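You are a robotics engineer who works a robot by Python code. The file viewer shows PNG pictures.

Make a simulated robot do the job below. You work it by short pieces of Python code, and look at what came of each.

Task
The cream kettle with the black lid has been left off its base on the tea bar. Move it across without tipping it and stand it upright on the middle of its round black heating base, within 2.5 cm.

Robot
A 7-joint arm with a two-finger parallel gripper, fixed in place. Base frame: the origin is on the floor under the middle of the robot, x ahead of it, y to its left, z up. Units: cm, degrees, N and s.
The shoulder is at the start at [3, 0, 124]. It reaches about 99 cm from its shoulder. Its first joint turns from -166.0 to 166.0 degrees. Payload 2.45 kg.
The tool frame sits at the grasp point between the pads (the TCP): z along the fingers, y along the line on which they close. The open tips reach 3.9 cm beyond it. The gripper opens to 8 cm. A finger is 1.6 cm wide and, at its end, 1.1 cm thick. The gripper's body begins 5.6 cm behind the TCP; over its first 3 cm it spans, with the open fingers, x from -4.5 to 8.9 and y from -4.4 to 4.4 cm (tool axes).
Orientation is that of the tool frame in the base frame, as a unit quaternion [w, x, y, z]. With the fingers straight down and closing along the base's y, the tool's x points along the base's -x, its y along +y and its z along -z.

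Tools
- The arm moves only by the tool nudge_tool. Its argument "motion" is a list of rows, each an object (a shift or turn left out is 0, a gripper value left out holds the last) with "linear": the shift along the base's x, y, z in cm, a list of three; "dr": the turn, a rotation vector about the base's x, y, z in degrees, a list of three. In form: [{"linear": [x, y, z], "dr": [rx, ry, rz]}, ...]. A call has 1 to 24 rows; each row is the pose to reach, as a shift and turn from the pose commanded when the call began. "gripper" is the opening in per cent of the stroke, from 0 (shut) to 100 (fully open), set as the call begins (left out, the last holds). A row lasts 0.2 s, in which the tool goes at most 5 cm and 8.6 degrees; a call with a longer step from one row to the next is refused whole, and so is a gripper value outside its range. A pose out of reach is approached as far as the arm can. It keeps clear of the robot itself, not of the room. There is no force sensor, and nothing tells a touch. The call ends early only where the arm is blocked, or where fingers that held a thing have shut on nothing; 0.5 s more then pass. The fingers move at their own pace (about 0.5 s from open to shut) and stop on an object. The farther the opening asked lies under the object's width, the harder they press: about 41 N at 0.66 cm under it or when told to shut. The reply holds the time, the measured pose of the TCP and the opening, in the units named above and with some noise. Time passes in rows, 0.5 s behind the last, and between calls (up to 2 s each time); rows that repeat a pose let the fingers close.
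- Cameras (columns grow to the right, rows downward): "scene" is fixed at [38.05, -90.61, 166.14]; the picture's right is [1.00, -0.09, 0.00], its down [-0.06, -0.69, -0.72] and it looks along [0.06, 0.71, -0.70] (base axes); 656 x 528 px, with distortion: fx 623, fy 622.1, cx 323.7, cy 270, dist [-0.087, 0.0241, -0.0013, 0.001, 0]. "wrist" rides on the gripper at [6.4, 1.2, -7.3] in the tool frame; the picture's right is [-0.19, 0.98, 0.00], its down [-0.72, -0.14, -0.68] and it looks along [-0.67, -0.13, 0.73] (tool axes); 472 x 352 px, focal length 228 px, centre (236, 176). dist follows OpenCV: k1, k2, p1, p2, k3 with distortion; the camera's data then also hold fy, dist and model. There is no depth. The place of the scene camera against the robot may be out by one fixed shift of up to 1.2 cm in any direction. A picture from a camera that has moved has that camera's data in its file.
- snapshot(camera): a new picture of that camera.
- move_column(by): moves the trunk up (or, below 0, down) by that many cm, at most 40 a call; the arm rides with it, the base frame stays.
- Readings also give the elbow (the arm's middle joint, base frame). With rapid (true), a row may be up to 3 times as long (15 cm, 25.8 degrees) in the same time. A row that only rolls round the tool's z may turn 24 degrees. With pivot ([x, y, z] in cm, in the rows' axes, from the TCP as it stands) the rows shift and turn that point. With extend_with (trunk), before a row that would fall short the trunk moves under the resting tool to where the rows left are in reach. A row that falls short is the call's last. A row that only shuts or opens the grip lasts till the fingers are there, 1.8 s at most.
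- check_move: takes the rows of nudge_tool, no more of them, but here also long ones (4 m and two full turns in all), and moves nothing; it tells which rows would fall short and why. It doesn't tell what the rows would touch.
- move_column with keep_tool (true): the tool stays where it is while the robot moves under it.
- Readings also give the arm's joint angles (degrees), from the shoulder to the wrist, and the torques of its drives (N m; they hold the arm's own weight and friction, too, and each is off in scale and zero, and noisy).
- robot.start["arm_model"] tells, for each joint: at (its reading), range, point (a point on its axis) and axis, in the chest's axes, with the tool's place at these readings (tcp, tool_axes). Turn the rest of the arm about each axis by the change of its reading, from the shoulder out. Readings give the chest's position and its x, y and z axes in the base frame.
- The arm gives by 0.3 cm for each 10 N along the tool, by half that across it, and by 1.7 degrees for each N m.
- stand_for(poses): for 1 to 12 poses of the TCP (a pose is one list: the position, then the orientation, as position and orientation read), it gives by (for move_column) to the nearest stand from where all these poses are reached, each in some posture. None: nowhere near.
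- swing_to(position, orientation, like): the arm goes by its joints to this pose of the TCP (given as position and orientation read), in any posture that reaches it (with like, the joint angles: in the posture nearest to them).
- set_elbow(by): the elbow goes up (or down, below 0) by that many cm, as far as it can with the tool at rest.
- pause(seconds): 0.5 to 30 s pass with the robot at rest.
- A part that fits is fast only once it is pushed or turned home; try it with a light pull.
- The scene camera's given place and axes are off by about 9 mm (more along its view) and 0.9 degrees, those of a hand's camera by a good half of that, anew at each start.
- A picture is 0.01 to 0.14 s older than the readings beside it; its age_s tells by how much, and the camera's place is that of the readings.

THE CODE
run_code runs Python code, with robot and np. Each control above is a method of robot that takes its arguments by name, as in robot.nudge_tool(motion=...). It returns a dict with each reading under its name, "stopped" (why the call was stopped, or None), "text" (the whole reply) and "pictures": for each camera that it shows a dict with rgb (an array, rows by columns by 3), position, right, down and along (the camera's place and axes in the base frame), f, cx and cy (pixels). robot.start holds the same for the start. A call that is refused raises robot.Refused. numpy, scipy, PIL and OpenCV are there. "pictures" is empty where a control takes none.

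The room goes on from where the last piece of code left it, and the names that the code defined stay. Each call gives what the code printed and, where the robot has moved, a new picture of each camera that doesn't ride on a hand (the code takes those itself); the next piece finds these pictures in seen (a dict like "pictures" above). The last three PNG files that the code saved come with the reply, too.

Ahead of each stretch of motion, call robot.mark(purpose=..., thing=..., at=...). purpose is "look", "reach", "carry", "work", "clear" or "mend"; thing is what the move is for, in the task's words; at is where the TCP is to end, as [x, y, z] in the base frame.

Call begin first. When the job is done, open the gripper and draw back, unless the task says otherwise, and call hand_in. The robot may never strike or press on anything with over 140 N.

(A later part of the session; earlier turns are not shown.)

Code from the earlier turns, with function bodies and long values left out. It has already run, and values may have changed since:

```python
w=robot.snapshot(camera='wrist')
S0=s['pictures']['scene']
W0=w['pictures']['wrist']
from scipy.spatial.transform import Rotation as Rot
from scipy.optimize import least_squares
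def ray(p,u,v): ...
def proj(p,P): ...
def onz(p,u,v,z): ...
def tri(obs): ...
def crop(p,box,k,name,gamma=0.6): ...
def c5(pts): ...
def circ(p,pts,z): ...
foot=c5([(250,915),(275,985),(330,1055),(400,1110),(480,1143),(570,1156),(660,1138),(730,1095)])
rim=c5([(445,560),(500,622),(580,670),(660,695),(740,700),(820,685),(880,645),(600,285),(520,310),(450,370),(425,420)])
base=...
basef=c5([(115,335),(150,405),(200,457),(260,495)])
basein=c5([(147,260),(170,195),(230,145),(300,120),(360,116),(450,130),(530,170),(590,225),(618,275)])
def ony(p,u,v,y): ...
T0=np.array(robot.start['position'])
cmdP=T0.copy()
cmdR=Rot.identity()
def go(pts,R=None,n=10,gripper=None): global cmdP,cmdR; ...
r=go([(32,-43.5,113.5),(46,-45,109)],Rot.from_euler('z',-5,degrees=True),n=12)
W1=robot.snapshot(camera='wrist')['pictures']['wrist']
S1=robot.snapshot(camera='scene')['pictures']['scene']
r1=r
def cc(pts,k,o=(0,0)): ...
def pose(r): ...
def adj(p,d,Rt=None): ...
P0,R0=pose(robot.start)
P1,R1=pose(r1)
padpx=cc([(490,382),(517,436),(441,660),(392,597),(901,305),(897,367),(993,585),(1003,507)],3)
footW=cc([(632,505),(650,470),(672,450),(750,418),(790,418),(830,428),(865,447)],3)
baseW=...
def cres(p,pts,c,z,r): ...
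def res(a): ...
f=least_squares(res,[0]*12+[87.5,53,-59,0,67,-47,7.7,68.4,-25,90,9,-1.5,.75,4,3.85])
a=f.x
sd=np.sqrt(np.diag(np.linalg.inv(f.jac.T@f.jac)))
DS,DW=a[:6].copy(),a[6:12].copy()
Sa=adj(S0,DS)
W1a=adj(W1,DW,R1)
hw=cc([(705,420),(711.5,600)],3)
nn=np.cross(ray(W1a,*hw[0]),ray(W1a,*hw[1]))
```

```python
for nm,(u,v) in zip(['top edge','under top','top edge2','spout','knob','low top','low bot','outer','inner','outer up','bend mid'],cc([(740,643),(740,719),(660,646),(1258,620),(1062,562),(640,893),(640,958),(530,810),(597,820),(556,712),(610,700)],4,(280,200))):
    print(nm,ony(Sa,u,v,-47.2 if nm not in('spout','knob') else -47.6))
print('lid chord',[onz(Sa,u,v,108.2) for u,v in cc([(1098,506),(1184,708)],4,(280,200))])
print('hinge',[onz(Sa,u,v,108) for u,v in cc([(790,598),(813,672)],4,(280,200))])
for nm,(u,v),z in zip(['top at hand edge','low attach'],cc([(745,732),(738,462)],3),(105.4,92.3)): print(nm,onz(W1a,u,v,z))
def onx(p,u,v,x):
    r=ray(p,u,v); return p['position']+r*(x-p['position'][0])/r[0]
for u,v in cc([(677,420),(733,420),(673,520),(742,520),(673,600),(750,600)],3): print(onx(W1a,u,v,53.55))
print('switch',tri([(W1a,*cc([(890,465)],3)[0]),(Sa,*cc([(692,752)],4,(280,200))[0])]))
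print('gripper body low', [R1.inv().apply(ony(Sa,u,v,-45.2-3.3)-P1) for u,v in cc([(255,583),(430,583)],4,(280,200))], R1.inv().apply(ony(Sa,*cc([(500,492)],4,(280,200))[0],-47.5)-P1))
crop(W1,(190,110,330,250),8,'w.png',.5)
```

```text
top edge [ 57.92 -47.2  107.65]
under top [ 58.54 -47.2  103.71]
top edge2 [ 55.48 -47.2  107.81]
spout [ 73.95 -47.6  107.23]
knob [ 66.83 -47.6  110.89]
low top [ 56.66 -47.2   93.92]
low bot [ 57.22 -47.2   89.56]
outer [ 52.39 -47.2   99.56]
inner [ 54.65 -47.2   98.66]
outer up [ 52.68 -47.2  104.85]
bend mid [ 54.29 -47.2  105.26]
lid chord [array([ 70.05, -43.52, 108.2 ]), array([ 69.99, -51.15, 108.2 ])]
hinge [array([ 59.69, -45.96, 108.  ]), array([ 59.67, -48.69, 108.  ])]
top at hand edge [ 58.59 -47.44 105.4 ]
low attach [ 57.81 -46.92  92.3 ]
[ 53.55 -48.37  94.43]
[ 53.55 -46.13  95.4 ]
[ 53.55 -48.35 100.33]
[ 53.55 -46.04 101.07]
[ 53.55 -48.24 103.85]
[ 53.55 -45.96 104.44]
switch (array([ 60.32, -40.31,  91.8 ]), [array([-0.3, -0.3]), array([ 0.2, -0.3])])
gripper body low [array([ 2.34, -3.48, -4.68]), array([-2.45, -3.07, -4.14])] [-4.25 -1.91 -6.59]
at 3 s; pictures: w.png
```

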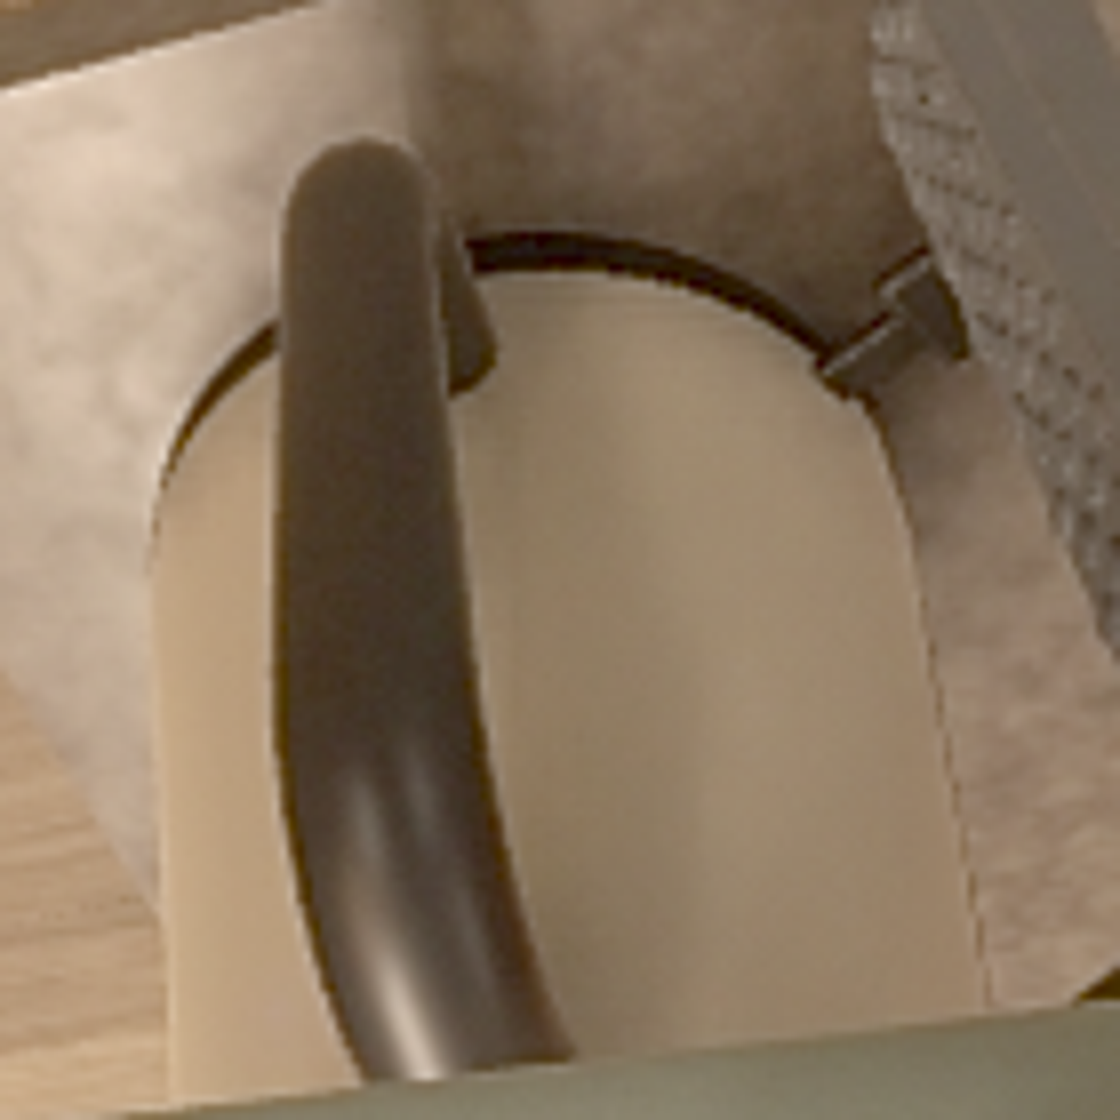

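```python
robot.mark(purpose='reach',thing='cream kettle',at=[53.6,-47.15,102.6])
r2=go([(49,-47.05,104.5),(53.7,-47.05,102.5)],Rot.from_euler('z',-1,degrees=True),n=7)
W2=robot.snapshot(camera='wrist')['pictures']['wrist']; S2=robot.snapshot(camera='scene')['pictures']['scene']
crop(W2,(0,0,472,352),3,'w.png'); crop(S2,(340,260,620,510),5,'s.png')
```

```text
t: 5.0
position: [53.53, -47.11, 102.3]
orientation: [-0.002, 0.01, 1.0, 0.0]
grip_width: 8.0
joint angles: [38.3, 58.7, -8.7, 67.9, 8.9, 54.1, -47.0]
joint torques: [-0.27, -22.07, 0.06, -5.49, 0.15, 0.0, 0.14]
elbow: [31.38, -23.4, 141.54]
joints allow a turn about the tool's z of: [240.0, -150.0]
trunk travel left (down, up): [-26.9, 27.1]
chest position: [0.09, -0.09, 123.94]
chest axes: [[1.0, 0.0002, -0.0003], [-0.0002, 1.0, 0.0002], [0.0003, -0.0002, 1.0]]
at 5 s; pictures: scene, w.png, s.png
```

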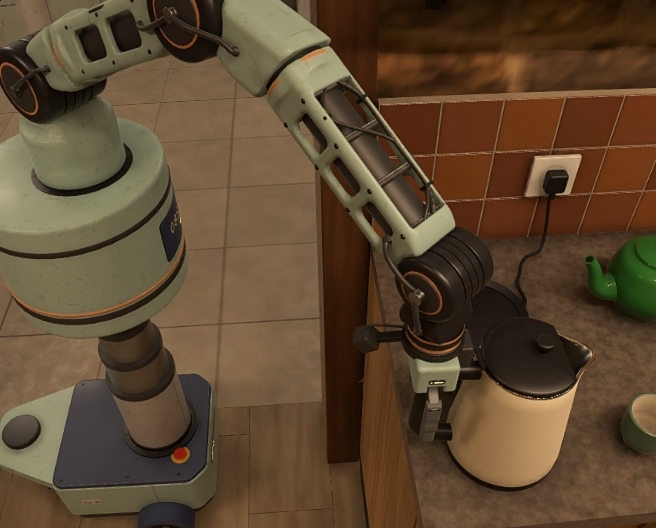

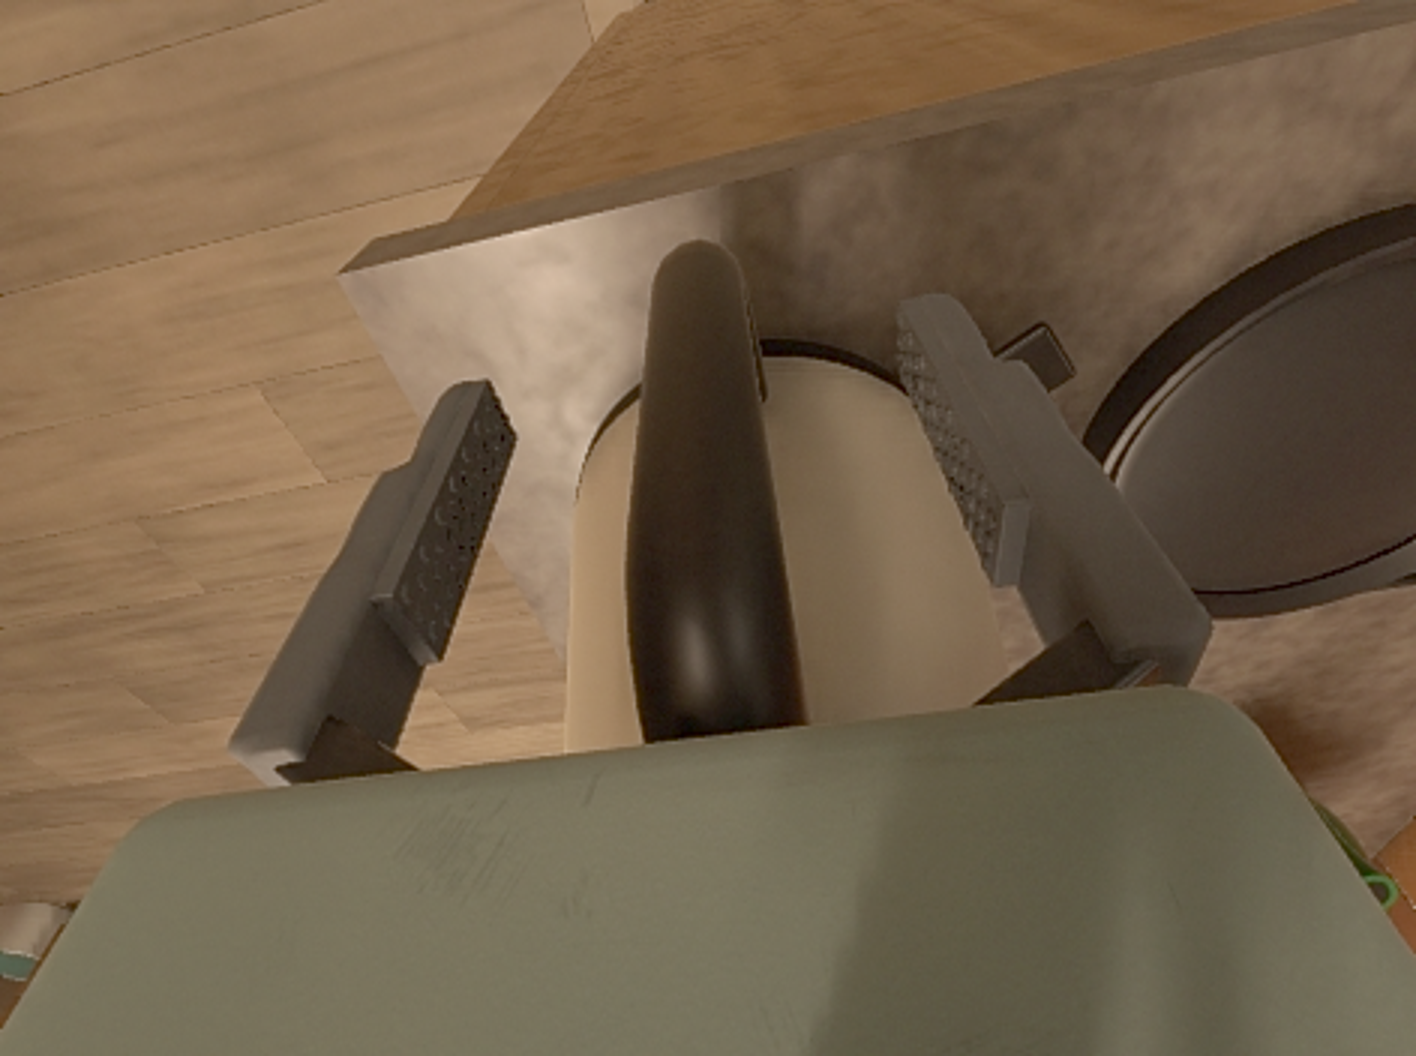

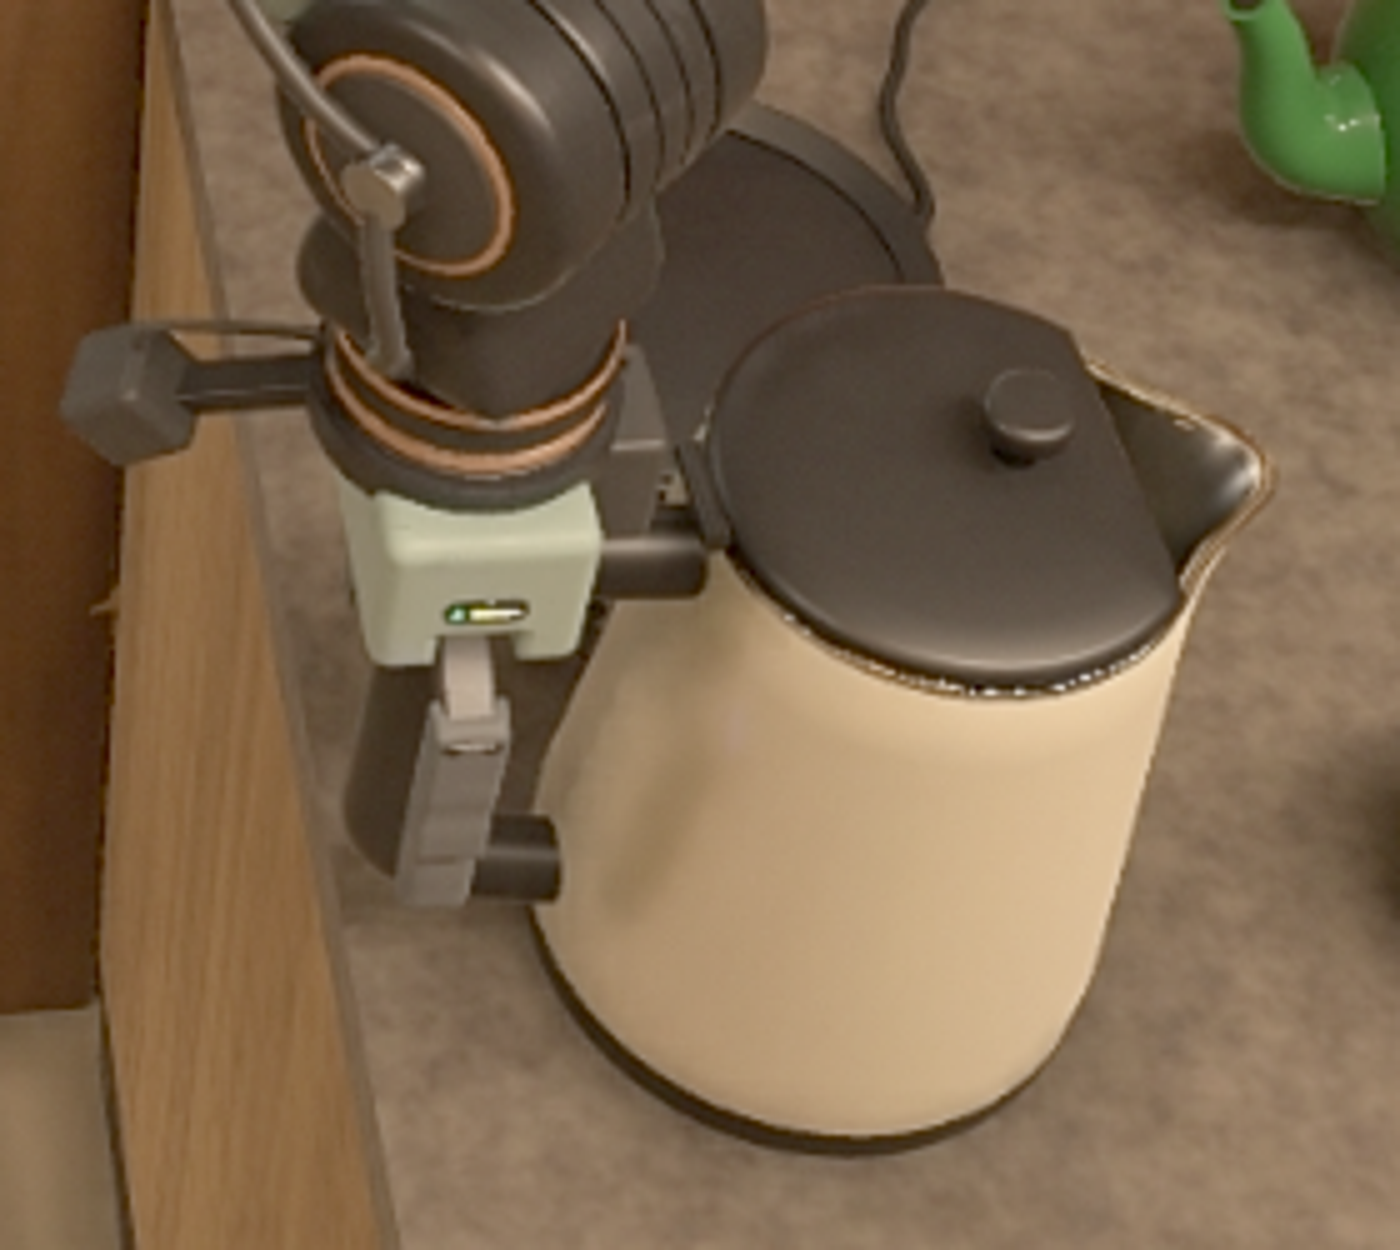

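```python
P2,R2=pose(r2);W2a=adj(W2,DW,R2)
print('finger tip predicted',(proj(Sa,P2+R2.apply([0,-5,3.8]))-[340,260]+.5)*5,'seen (432,905)')
print('pad axis at closed',(proj(Sa,P2+R2.apply([[0,0,-1],[0,0,2],[0,0,5]]))-[396,260]+.5)*5,'bar in first picture (150,630),(125,730),(105,810)')
for u,v in cc([(650,300),(746,300),(635,470),(772,470),(626,570),(786,570)],3): print(onx(W2a,u,v,53.55))
footW2=cc([(580,480),(595,435),(615,405),(640,383),(765,339),(810,341),(850,350),(895,372)],3)
baseW2=cc([(1105,462),(1140,400),(1200,345),(1270,295),(1340,262),(1410,238),(1220,617),(1280,612),(1350,594),(1410,574)],3)
print(circ(W2a,footW2,88.1),circ(W2a,baseW2,90.0),onz(W2a,*cc([(339,273)],3)[0],88.1))
print(np.array(cres(W2a,footW2,a[16:18],88.1,7.61)),np.array(cres(W2a,baseW2,a[19:21],90.0,8.94)))
```

```text
finger tip predicted [[435.55 901.8 ]] seen (432,905)
pad axis at closed [[142.8  621.9 ]
 [129.56 690.34]
 [117.   755.04]] bar in first picture (150,630),(125,730),(105,810)
[ 53.55 -48.24  94.6 ]
[ 53.55 -45.93  95.72]
[ 53.55 -48.1  101.38]
[ 53.55 -45.8  102.03]
[ 53.55 -48.05 103.74]
[ 53.55 -45.78 104.22]
(array([ 66.43, -47.03,   8.  ]), np.float64(0.02)) (array([ 67.25, -25.3 ,   9.04]), np.float64(0.18)) [ 53.15 -59.19  88.1 ]
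[-0.13 -0.22 -0.18 -0.19  0.02  0.11  0.22  0.37] [-0.14  0.18  0.13  0.2   0.1   0.04 -0.14 -0.04 -0.    0.3 ]
at 5 s; pictures: none, as the robot has not moved
```

```python
r3=go([cmdP],n=1,gripper=0)
W3=robot.snapshot(camera='wrist')['pictures']['wrist']; S3=robot.snapshot(camera='scene')['pictures']['scene']
if 1.6<r3['grip_width']<2.7 and not r3['stopped']:
    robot.mark(purpose='carry',thing='cream kettle',at=[53.6,-47.1,107])
    r4=go([cmdP+[0,0,4.7]],n=6)
    W4=robot.snapshot(camera='wrist')['pictures']['wrist']; S4=robot.snapshot(camera='scene')['pictures']['scene']
    crop(W3,(0,0,472,352),2,'w3.png');crop(W4,(0,0,472,352),2,'w.png'); crop(S4,(340,260,620,510),5,'s.png')
```

```text
t: 6.3
position: [53.56, -47.08, 102.45]
orientation: [-0.002, 0.01, 1.0, -0.001]
grip_width: 2.42
joint angles: [38.4, 58.7, -8.6, 68.0, 8.9, 53.9, -47.0]
joint torques: [-0.41, -23.24, -0.19, -5.69, 0.04, -0.28, 0.12]
elbow: [31.38, -23.4, 141.54]
joints allow a turn about the tool's z of: [240.0, -150.0]
trunk travel left (down, up): [-26.9, 27.1]
chest position: [0.1, -0.09, 123.94]
chest axes: [[1.0, 0.0002, -0.0004], [-0.0002, 1.0, 0.0001], [0.0004, -0.0001, 1.0]]
t: 7.8
position: [53.69, -47.12, 107.21]
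orientation: [-0.005, 0.01, 1.0, 0.0]
grip_width: 2.42
joint angles: [38.1, 55.1, -9.0, 67.2, 8.2, 58.6, -46.5]
joint torques: [0.35, -27.39, -0.62, -8.05, -0.05, 0.22, 0.09]
elbow: [30.64, -22.37, 143.85]
joints allow a turn about the tool's z of: [240.0, -150.0]
trunk travel left (down, up): [-26.9, 27.1]
chest position: [0.13, -0.03, 124.02]
chest axes: [[1.0, 0.0, -0.0008], [0.0, 1.0, 0.0005], [0.0008, -0.0005, 1.0]]
at 8 s; pictures: scene, w3.png, w.png, s.png
```

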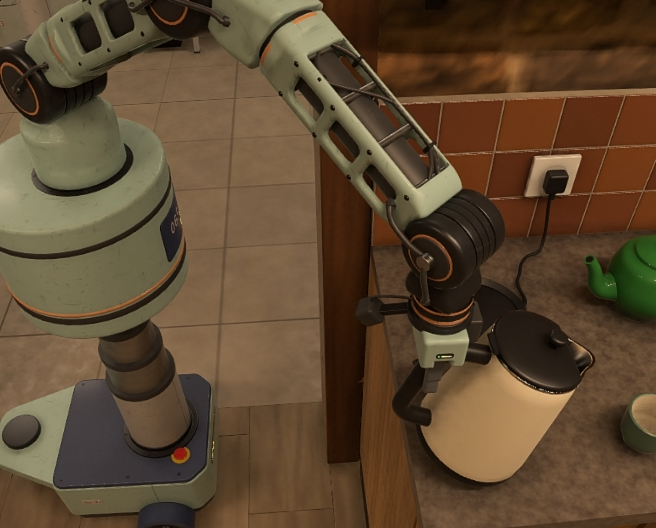

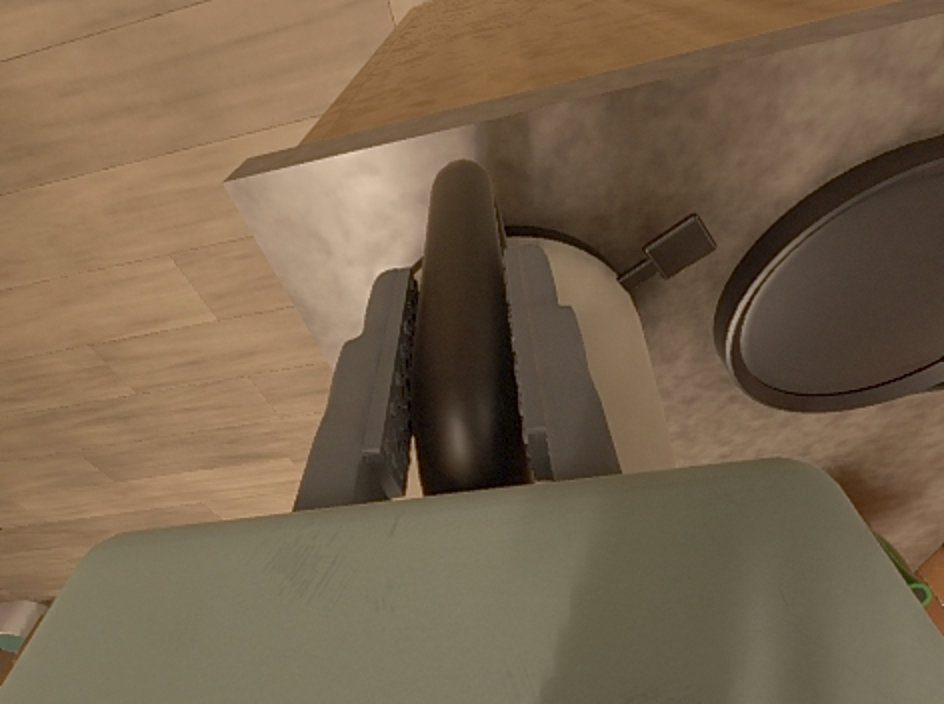

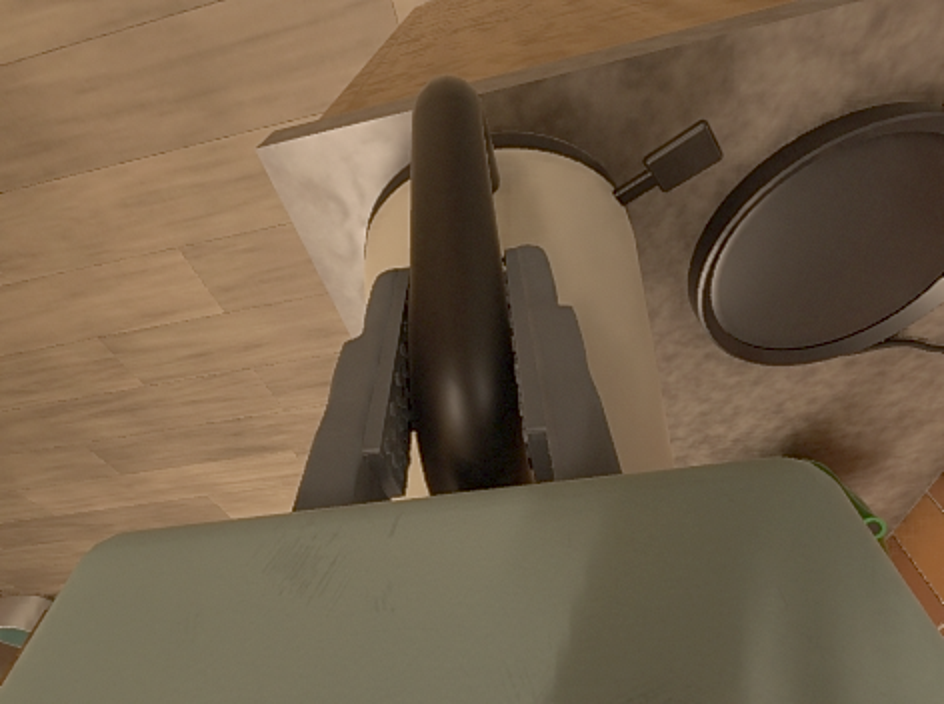

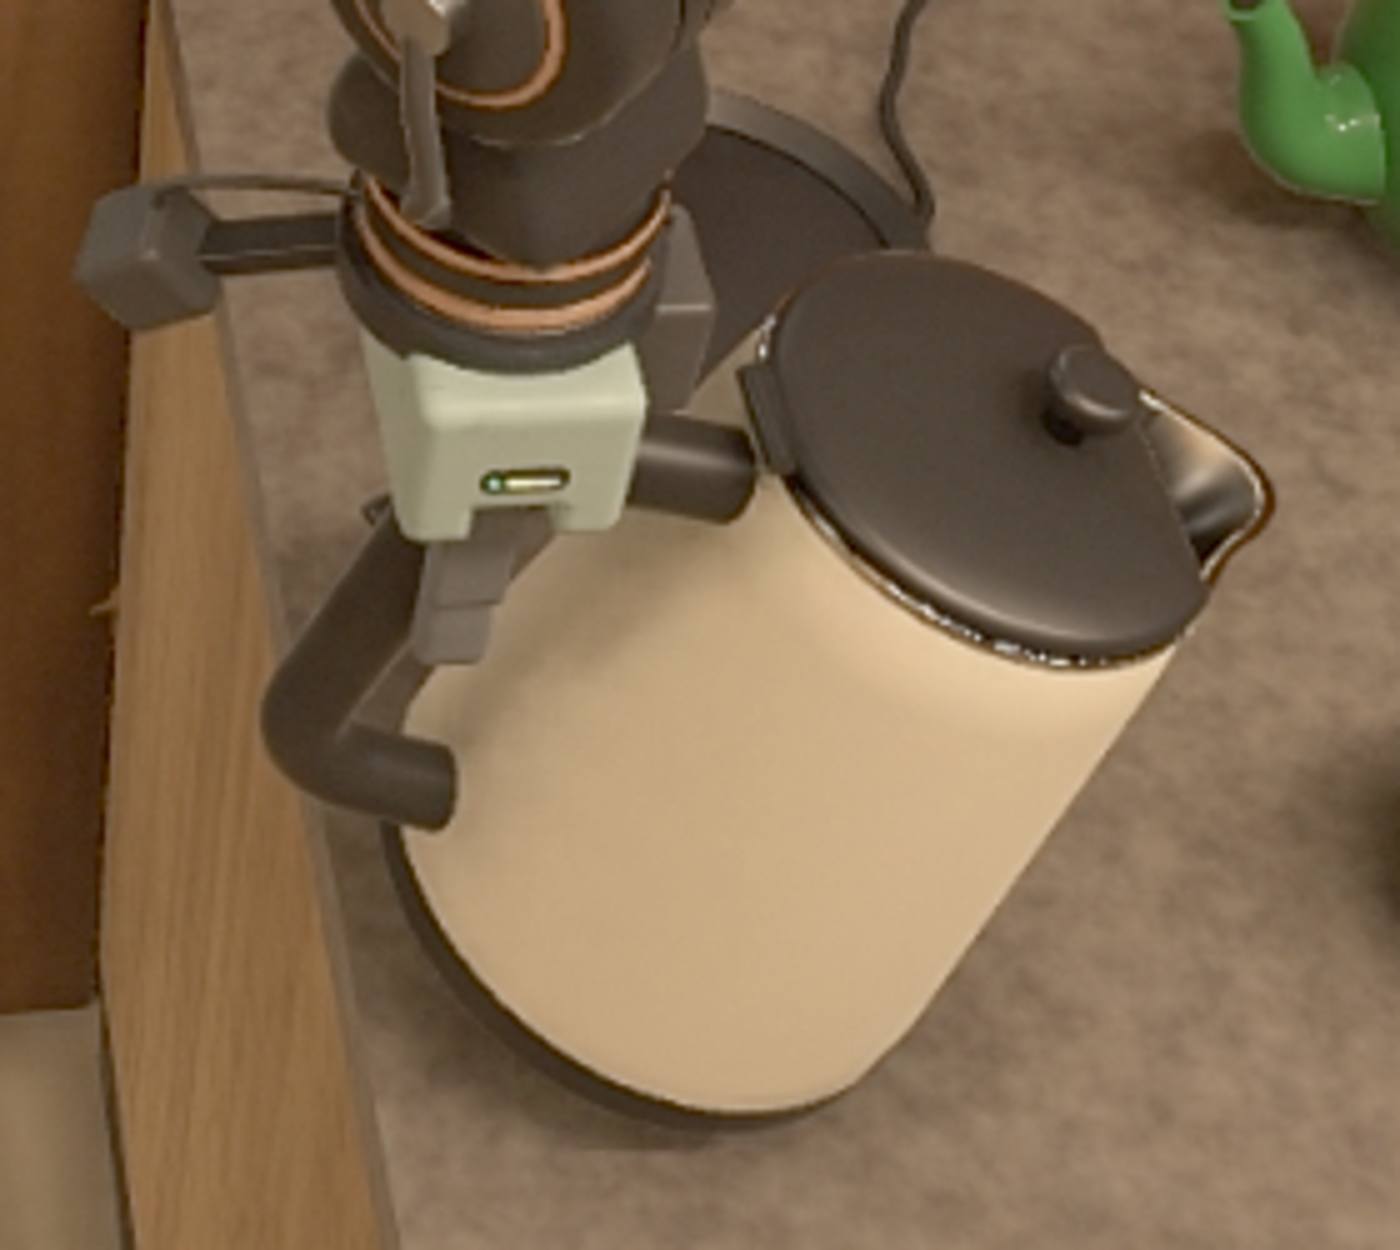

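```python
P3,R3=pose(r3);W3a=adj(W3,DW,R3);P4,R4=pose(r4);W4a=adj(W4,DW,R4)
# model points (upright kettle), and where they are seen now
s0=cc([(1028,402),(1272,470),(686,447),(716,540),(1070,330),(1180,590)],5,(340,260))
s4=cc([(1093,385),(1270,498),(748,370),(783,470),(1098,335),(1207,592)],5,(340,260))
M=np.array([ony(Sa,*s0[0],-47.45),ony(Sa,*s0[1],-47.5)]+[onz(Sa,*q,108.1) for q in s0[2:]])
sw3=cc([(695,214),(717,246),(666,278),(643,249)],2); sw4=cc([(706,120),(723,156),(666,192),(643,159)],2)
MS=np.array([onz(W3a,*q,91.8) for q in sw3]); print('switch',MS)
foot4s=cc([(383,830),(400,910),(450,995),(520,1060),(600,1105),(680,1127),(760,1128),(820,1108)],5,(340,260))
foot4w=cc([(367,225),(382,190),(405,168),(500,131),(540,134),(580,149),(605,170)],2)
K0=np.array([66.0,-47.35,88.1]);G=np.array([53.55,-47.05,101.4])
def fres(p,pts,R,t):
    c=R.apply(K0-G)+G+t;n=R.apply([0,0,1]);o=[]
    for u,v in pts:
        d=ray(p,u,v);X=p['position']+d*((c-p['position'])@n)/(d@n);o.append((np.linalg.norm(X-c)-7.61)/.15)
    return o
def rr(b):
    R=Rot.from_rotvec(b[3:],degrees=True);t=b[:3]
    return np.r_[(proj(Sa,R.apply(M-G)+G+t)-s4).ravel(),(proj(W4a,R.apply(MS-G)+G+t)-sw4).ravel()/2,fres(Sa,foot4s,R,t),fres(W4a,foot4w,R,t)]
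g=least_squares(rr,[0,0,4.7,0,15,0]);print(g.x,np.abs(g.fun).max())
Rk=Rot.from_rotvec(g.x[3:],degrees=True)
print('front foot',Rk.apply(K0+[7.61,0,0]-G)+G+g.x[:3],'centre',Rk.apply(K0-G)+G+g.x[:3],'hand shift',P4-P3)
A=(np.eye(3)-Rk.as_matrix())[np.ix_([0,2],[0,2])];print('pivot',np.linalg.solve(A,(g.x[:3]-(P4-P3))[[0,2]])+G[[0,2]])
am=robot.start['arm_model']
def fk(q,chest):
    R=Rot.identity();t=np.zeros(3);pts=[];axs=[]
    for i in range(7):
        p=R.apply(am['point'][i])+t;ax=R.apply(am['axis'][i]);pts.append(p+chest);axs.append(ax)
        D=Rot.from_rotvec(ax*(q[i]-am['at'][i]),degrees=True);R=D*R;t=D.apply(t-p)+p
    return np.array(pts),np.array(axs),R.apply(am['tcp'])+t+chest
pts,axs,tcp=fk(r4['joint angles'],np.array(r4['chest position']));print(tcp,fk(r3['joint angles'],np.array(r3['chest position']))[2])
J=np.c_[np.cross(axs,(tcp-pts)/100),axs];print(J[:,[0,2,4]])
print(np.array(r4['joint torques'])-(np.array(r3['joint torques'])+r2['joint torques'])/2)
crop(W3,(140,100,330,270),6,'w3.png',.5);crop(W4,(140,100,330,270),6,'w.png',.5)
```

```text
switch [[ 57.68 -37.86  91.8 ]
 [ 59.54 -36.69  91.8 ]
 [ 60.85 -38.87  91.8 ]
 [ 58.97 -40.03  91.8 ]]
[-0.68 -0.05  4.89  1.16 16.07 -0.24] 1.3985459731531218
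front foot [ 68.46 -47.15  87.95] centre [ 61.15 -47.14  90.06] hand shift [ 0.13 -0.04  4.76]
pivot [ 53.59 104.33]
[ 53.69 -47.19 107.38] [ 53.56 -47.27 102.47]
[[-0.47 -0.   -0.  ]
 [-0.13 -0.69  0.79]
 [ 0.35 -0.05 -0.51]
 [-0.3  -0.33  0.72]
 [ 0.13 -0.   -0.63]
 [-0.14  0.    0.67]
 [ 0.   -0.   -0.  ]]
[ 0.69 -4.73 -0.55 -2.46 -0.15  0.36 -0.04]
at 8 s; pictures: w3.png, w.png
```

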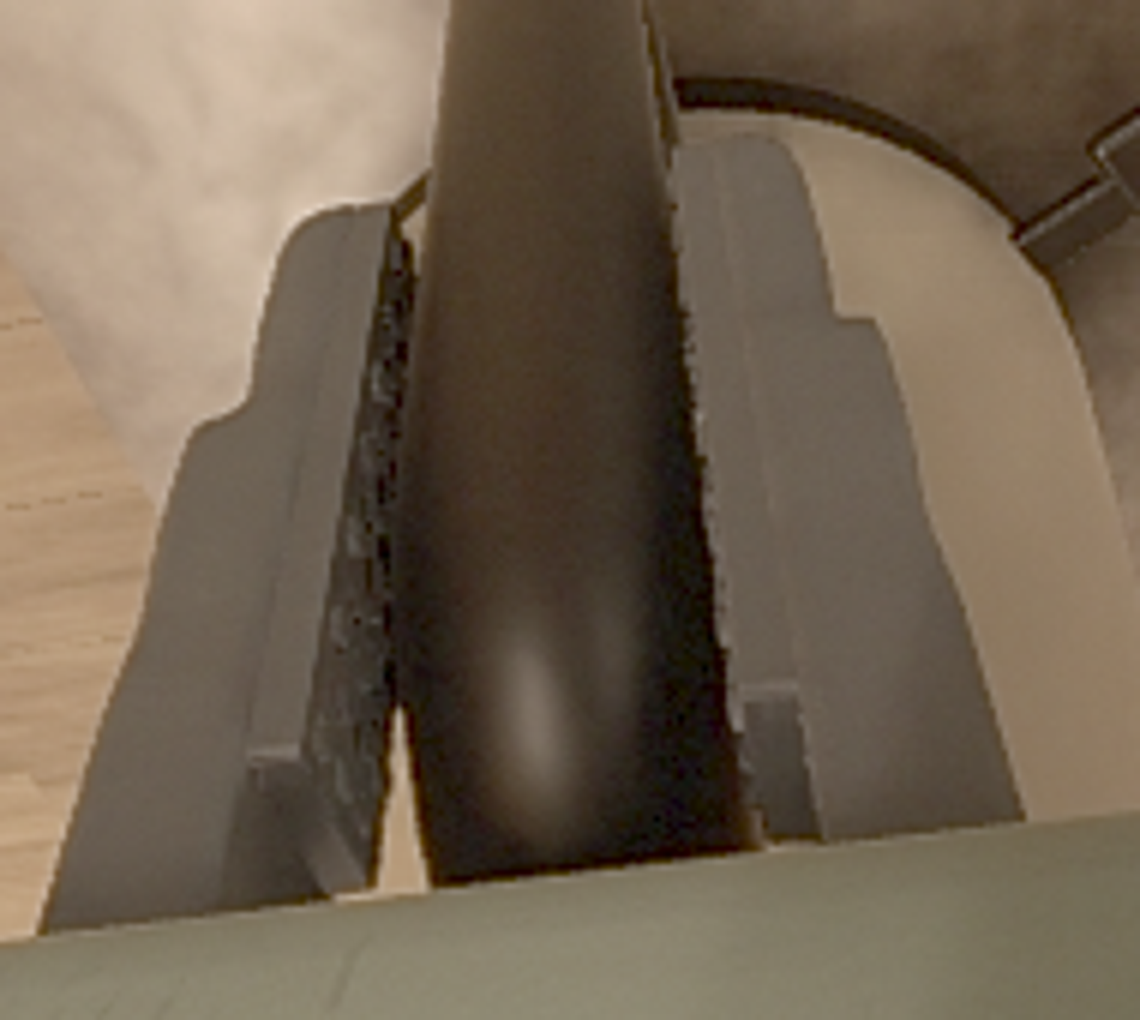

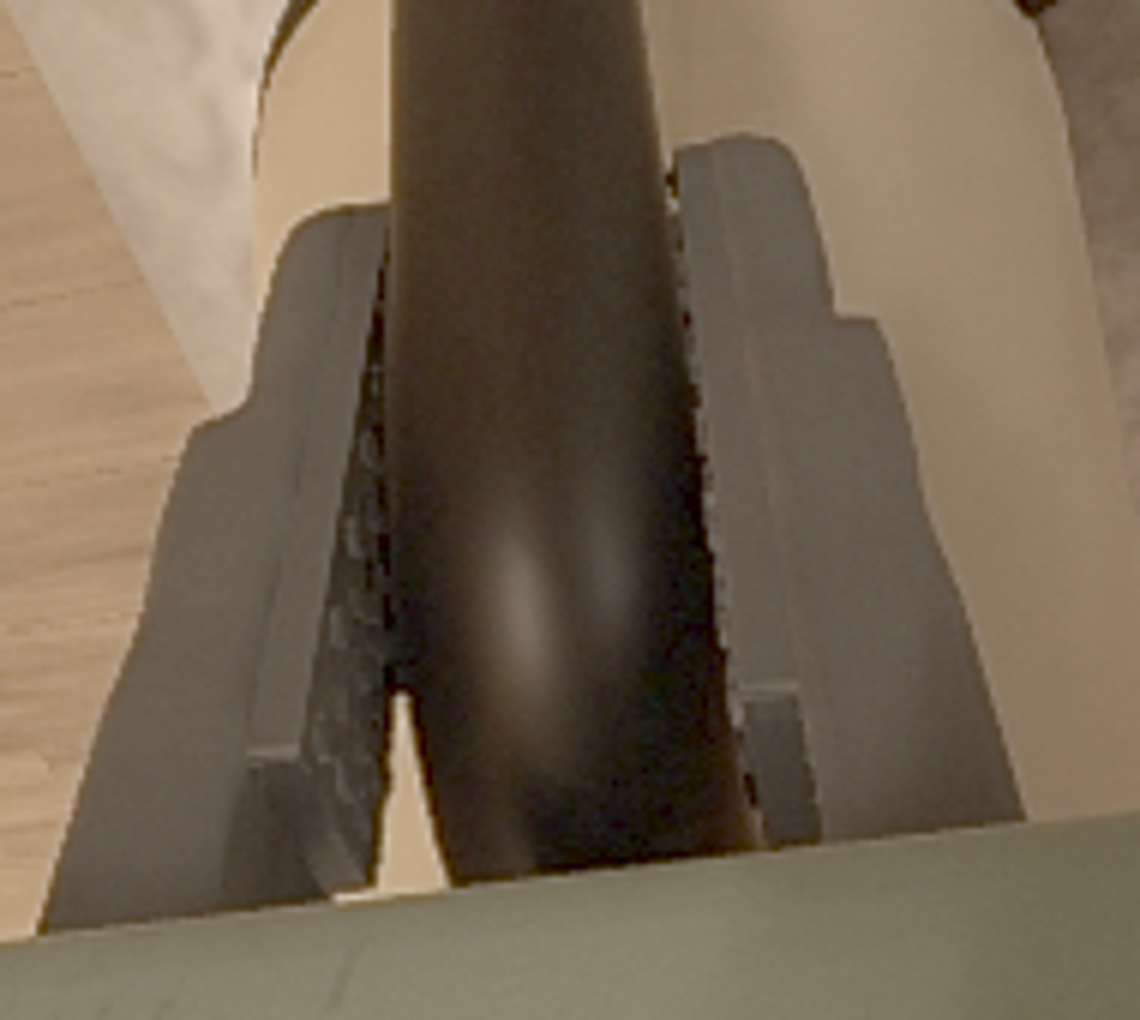

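```python
F=np.array([68.46,0,88.05]);Q=np.array([53.72,0,109.09]);rows=[]
for i in range(1,8):
    s=i/7;s=s*s*(3-2*s)
    rows.append(Rot.from_euler('y',-16.0*s,degrees=True).apply(Q-F)+F-Q)
rows=np.array(rows);rows[:,2]*=-4.75/rows[-1,2];rows[:,0]*=.96;print(rows[-1])
robot.mark(purpose='mend',thing='cream kettle',at=(cmdP+rows[-1]).tolist())
r5=robot.nudge_tool(motion=[{'linear':x.tolist()} for x in rows]);cmdP=cmdP+rows[-1];print(r5['text'])
W5=robot.snapshot(camera='wrist')['pictures']['wrist']; S5=robot.snapshot(camera='scene')['pictures']['scene']
crop(W5,(0,0,472,352),2,'w.png'); crop(S5,(320,260,600,510),5,'s.png')
```

```text
[-5.02  0.   -4.75]
t: 9.5
position: [48.61, -46.99, 102.66]
orientation: [0.004, 0.007, 1.0, -0.002]
grip_width: 2.42
joint angles: [41.1, 53.4, -7.9, 78.8, 8.7, 47.9, -50.8]
joint torques: [-1.4, -22.71, 0.91, -6.15, 0.37, -0.7, 0.14]
elbow: [28.7, -23.52, 144.88]
joints allow a turn about the tool's z of: [250.0, -160.0]
trunk travel left (down, up): [-26.9, 27.1]
chest position: [-0.12, -0.11, 123.92]
chest axes: [[1.0, 0.0, 0.0001], [0.0, 1.0, 0.0001], [-0.0001, -0.0001, 1.0]]
at 9 s; pictures: scene, w.png, s.png
```

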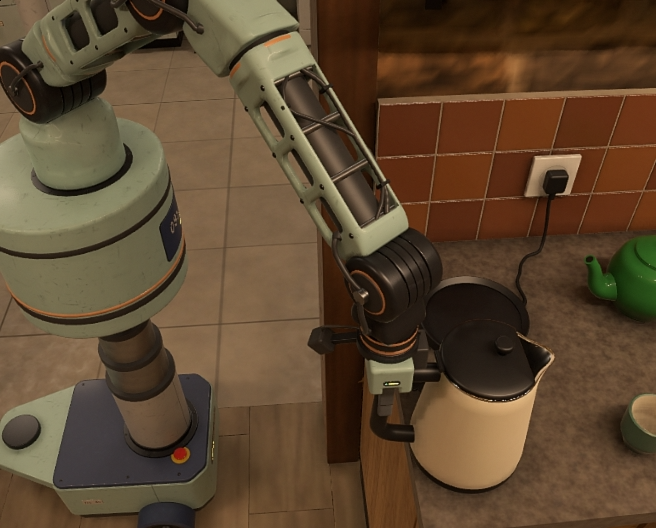

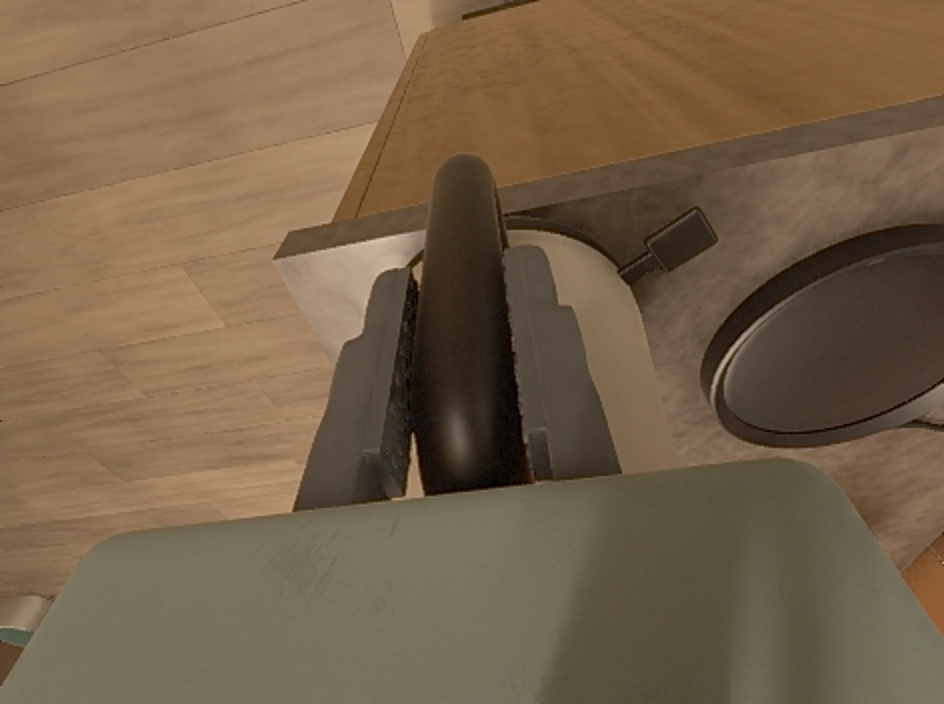

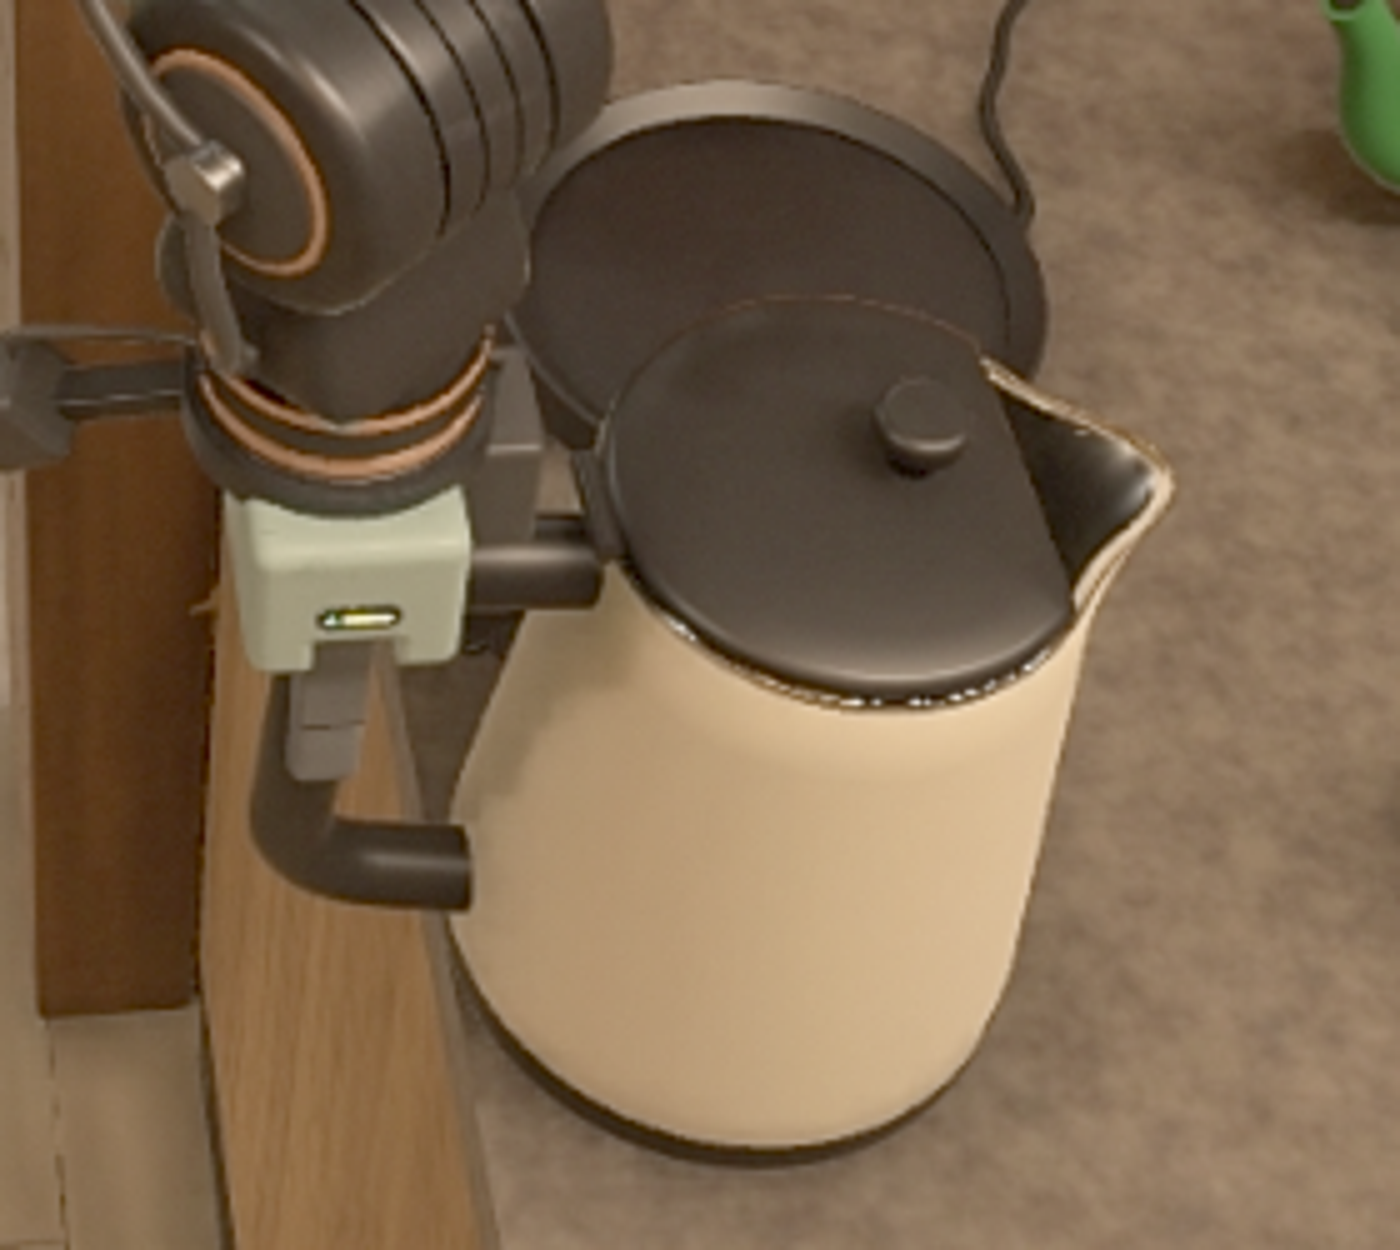

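```python
P5,R5=pose(r5);W5a=adj(W5,DW,R5)
def kfit(spts,swpts,footS,footWp,Wa,x0):
    def rr(b):
        R=Rot.from_rotvec(b[3:],degrees=True);t=b[:3]
        o=list((proj(Sa,R.apply(M-G)+G+t)-spts).ravel())+fres(Sa,footS,R,t)
        if swpts: o+=list((proj(Wa,R.apply(MS-G)+G+t)-swpts).ravel()/2)
        if footWp: o+=fres(Wa,footWp,R,t)
        return np.array(o)
    g=least_squares(rr,x0);R=Rot.from_rotvec(g.x[3:],degrees=True)
    print('shift/rot',g.x,'max res',np.abs(g.fun).max().round(2),'foot centre',R.apply(K0-G)+G+g.x[:3],'bar',G+g.x[:3],'axis',R.apply([0,0,1])*57.3);return g.x
k5=kfit(cc([(921,412),(1172,480),(583,455),(608,550),(970,340),(1070,600)],5,(320,260)),cc([(696,207),(718,240),(666,272),(644,242)],2),
 cc([(452,945),(490,1020),(550,1085),(620,1130),(700,1158),(770,1165),(850,1150),(920,1105)],5,(320,260)),None,W5a,[-5,0,0,0,0,0])
BX,BY=48.6,-47.05
cl=[(0,z) for z in np.arange(93.5,102.8,.25)]+[(3-3*np.cos(t),102.7+3*np.sin(t)) for t in np.linspace(0,np.pi/2,16)]+[(x,105.7) for x in np.arange(3,6.6,.25)]+[(x,91.8) for x in np.arange(1,5,.25)]
CL=np.array([(BX+x,BY,z) for x,z in cl])
from scipy.spatial import cKDTree
tree=cKDTree(CL)
def box(x,y,z,h=.35): return np.stack(np.meshgrid(*[np.linspace(a,b,int((b-a)/h)+2) for a,b in(x,y,z)]),-1).reshape(-1,3)
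def hand(o):
    f=np.r_[box((-.8,.8),(o/2,o/2+1.1),(1.5,3.9)),box((-.8,.8),(o/2,o/2+1.7),(-5.6,1.5))]
    return np.r_[f,f*[1,-1,1]],box((-4.5,8.9),(-4.4,4.4),(-9,-5.6),.6)
def clear(P,R,o):
    out=[]
    for X in hand(o):
        X=R.apply(X)+P;dh=tree.query(X)[0].min()-1.2
        rad=np.interp(X[:,2],[88,92,105,109],[7.7,7.9,6.5,6.7]);dr=np.hypot(X[:,0]-BX-12.45,X[:,1]-BY+.25)-rad
        out+=[dh,np.hypot(np.maximum(dr,0),np.maximum(X[:,2]-109,0)).min()]
    return np.array(out)
Rd=Rot.from_quat([0,1,0,0])
def Rg(yaw,tilt): return Rot.from_euler('z',yaw,degrees=True)*Rot.from_euler('y',tilt,degrees=True)
Rt=Rg(89,33)*Rd;print(Rt.as_matrix().T)
PG=np.array([BX,BY,100.2])-1.15*Rt.apply([0,0,1]);print(PG,clear(PG,Rt,4.4),clear(PG,Rt,2.4))
from math import comb
def bez(C,s): m=len(C)-1;return sum(comb(m,k)*s**k*(1-s)**(m-k)*np.array(C[k],float) for k in range(m+1))
PRE=PG+[0,5.5,.6]
C=[cmdP,(42,-47.3,102.7),(41.5,-41,103),(47.5,-37.5,102.5),PRE];N=16;plan=[]
for i in range(1,N+1):
    s=i/N;e=np.clip((s-.1)/.9,0,1);e=.5*e+.5*e*e*(3-2*e);ss=.5*s+.5*s*s*(3-2*s)
    P=bez(C,ss);R=Rg(-1+90*e,33*e);plan.append((P,R));print(i,P,round(e,2),clear(P,R*Rd,4.4))
def torows(plan): return [{'linear':(P-cmdP).tolist(),'dr':(R*cmdR.inv()).as_rotvec(degrees=True).tolist()} for P,R in plan]
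print(max(np.degrees((plan[i+1][1]*plan[i][1].inv()).magnitude()) for i in range(N-1)))
print(robot.check_move(motion=torows(plan+[(PG,Rg(89,33)),(PG+[0,0,5],Rg(89,33)),(np.array([56,-30,106]),Rg(114,33)),(np.array([56,-30,102.5]),Rg(114,33))]))['text'])
```

```text
shift/rot [-5.1  -0.03  0.37  0.29  0.51  0.32] max res 0.87 foot centre [ 60.78 -47.24  88.36] bar [ 48.45 -47.08 101.77] axis [ 0.51 -0.28 57.3 ]
[[-0.01 -0.84  0.54]
 [-1.    0.02 -0.  ]
 [-0.01 -0.54 -0.84]]
[ 48.61 -46.42 101.16] [0.87 1.47 0.9  1.35] [0.   2.47 0.9  1.35]
1 [ 47.75 -47.04 102.49] 0.0 [1.   5.5  1.2  2.12]
2 [ 46.7  -46.88 102.53] 0.02 [1.1  6.5  1.21 3.1 ]
3 [ 45.67 -46.52 102.59] 0.06 [1.33 7.43 1.25 3.84]
4 [ 44.77 -45.94 102.64] 0.12 [1.6  7.96 1.28 4.15]
5 [ 44.12 -45.14 102.68] 0.19 [1.75 7.9  1.12 4.01]
6 [ 43.76 -44.17 102.71] 0.26 [1.36 7.61 1.01 3.84]
7 [ 43.73 -43.12 102.71] 0.35 [1.18 7.18 2.   3.84]
8 [ 44.02 -42.07 102.69] 0.43 [1.64 6.75 2.99 4.22]
9 [ 44.56 -41.14 102.63] 0.52 [1.93 6.44 3.66 5.01]
10 [ 45.28 -40.4  102.54] 0.6 [2.24 6.3  3.96 5.67]
11 [ 46.08 -39.91 102.42] 0.69 [2.45 5.83 4.04 5.58]
12 [ 46.86 -39.71 102.29] 0.77 [2.71 5.2  4.09 4.91]
13 [ 47.54 -39.77 102.14] 0.84 [3.01 4.44 4.19 4.07]
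14 [ 48.06 -40.06 102.  ] 0.9 [3.   3.8  4.33 3.33]
15 [ 48.41 -40.47 101.87] 0.96 [2.88 3.17 4.4  2.81]
16 [ 48.61 -40.92 101.76] 1.0 [2.74 2.69 4.4  2.46]
8.303664086768269
every row is in reach
at 9 s; pictures: scene
```

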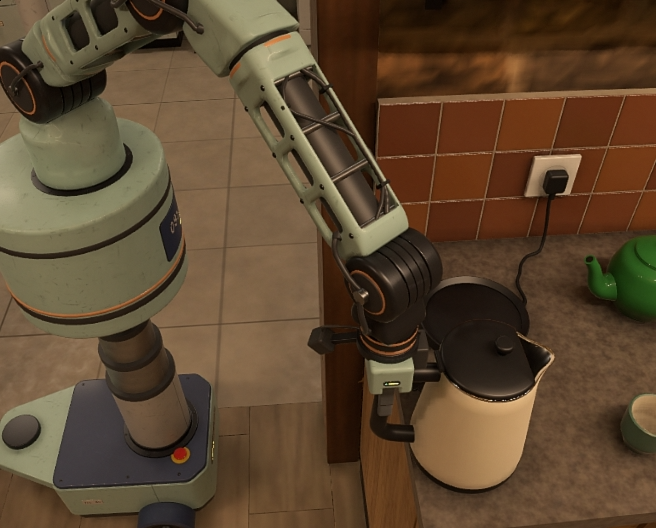

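```python
PRE=np.array([48.45,-40.9,101.8])
C=[cmdP,(41.2,-47.4,103),(41,-41,103.3),(47.3,-37.5,102.5),PRE];plan=[]
for i in range(1,N+1):
    s=i/N;e=np.clip((s-.1)/.9,0,1);e=.5*e+.5*e*e*(3-2*e);ss=.5*s+.5*s*s*(3-2*s)
    plan.append((bez(C,ss),Rg(-1+90*e,33*e)))
robot.mark(purpose='mend',thing='cream kettle',at=PRE.tolist())
r=go([cmdP],n=1,gripper=56)
if r['grip_width']>4.1:
    r6=robot.nudge_tool(motion=torows(plan));cmdP,cmdR=plan[-1];print(r6['text'])
    W6=robot.snapshot(camera='wrist')['pictures']['wrist']; S6=robot.snapshot(camera='scene')['pictures']['scene']
    crop(W6,(0,0,472,352),3,'w.png'); crop(S6,(320,260,600,510),5,'s.png')
```

```text
t: 11.0
position: [48.58, -47.05, 102.47]
orientation: [-0.001, 0.007, 1.0, -0.002]
grip_width: 4.45
joint angles: [40.9, 53.8, -8.2, 78.5, 8.5, 48.3, -50.6]
joint torques: [-0.3, -21.8, -0.08, -5.08, 0.01, -0.01, 0.06]
elbow: [28.87, -23.69, 145.11]
joints allow a turn about the tool's z of: [250.0, -160.0]
trunk travel left (down, up): [-26.9, 27.1]
chest position: [-0.08, -0.12, 123.91]
chest axes: [[1.0, 0.0, -0.0002], [0.0, 1.0, 0.0001], [0.0002, -0.0001, 1.0]]
t: 15.0
position: [48.35, -40.92, 101.82]
orientation: [-0.203, -0.673, 0.682, -0.199]
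grip_width: 4.45
joint angles: [16.2, 48.9, -22.8, 103.3, -41.5, 18.0, -80.0]
joint torques: [-0.09, -19.38, -1.97, -3.96, -0.08, 0.29, 0.08]
elbow: [34.07, -10.32, 147.82]
joints allow a turn about the tool's z of: [340.0, -110.0]
trunk travel left (down, up): [-26.9, 27.1]
chest position: [-0.07, -0.11, 123.9]
chest axes: [[1.0, 0.0, -0.0003], [0.0, 1.0, 0.0001], [0.0003, -0.0001, 1.0]]
at 15 s; pictures: scene, w.png, s.png
```

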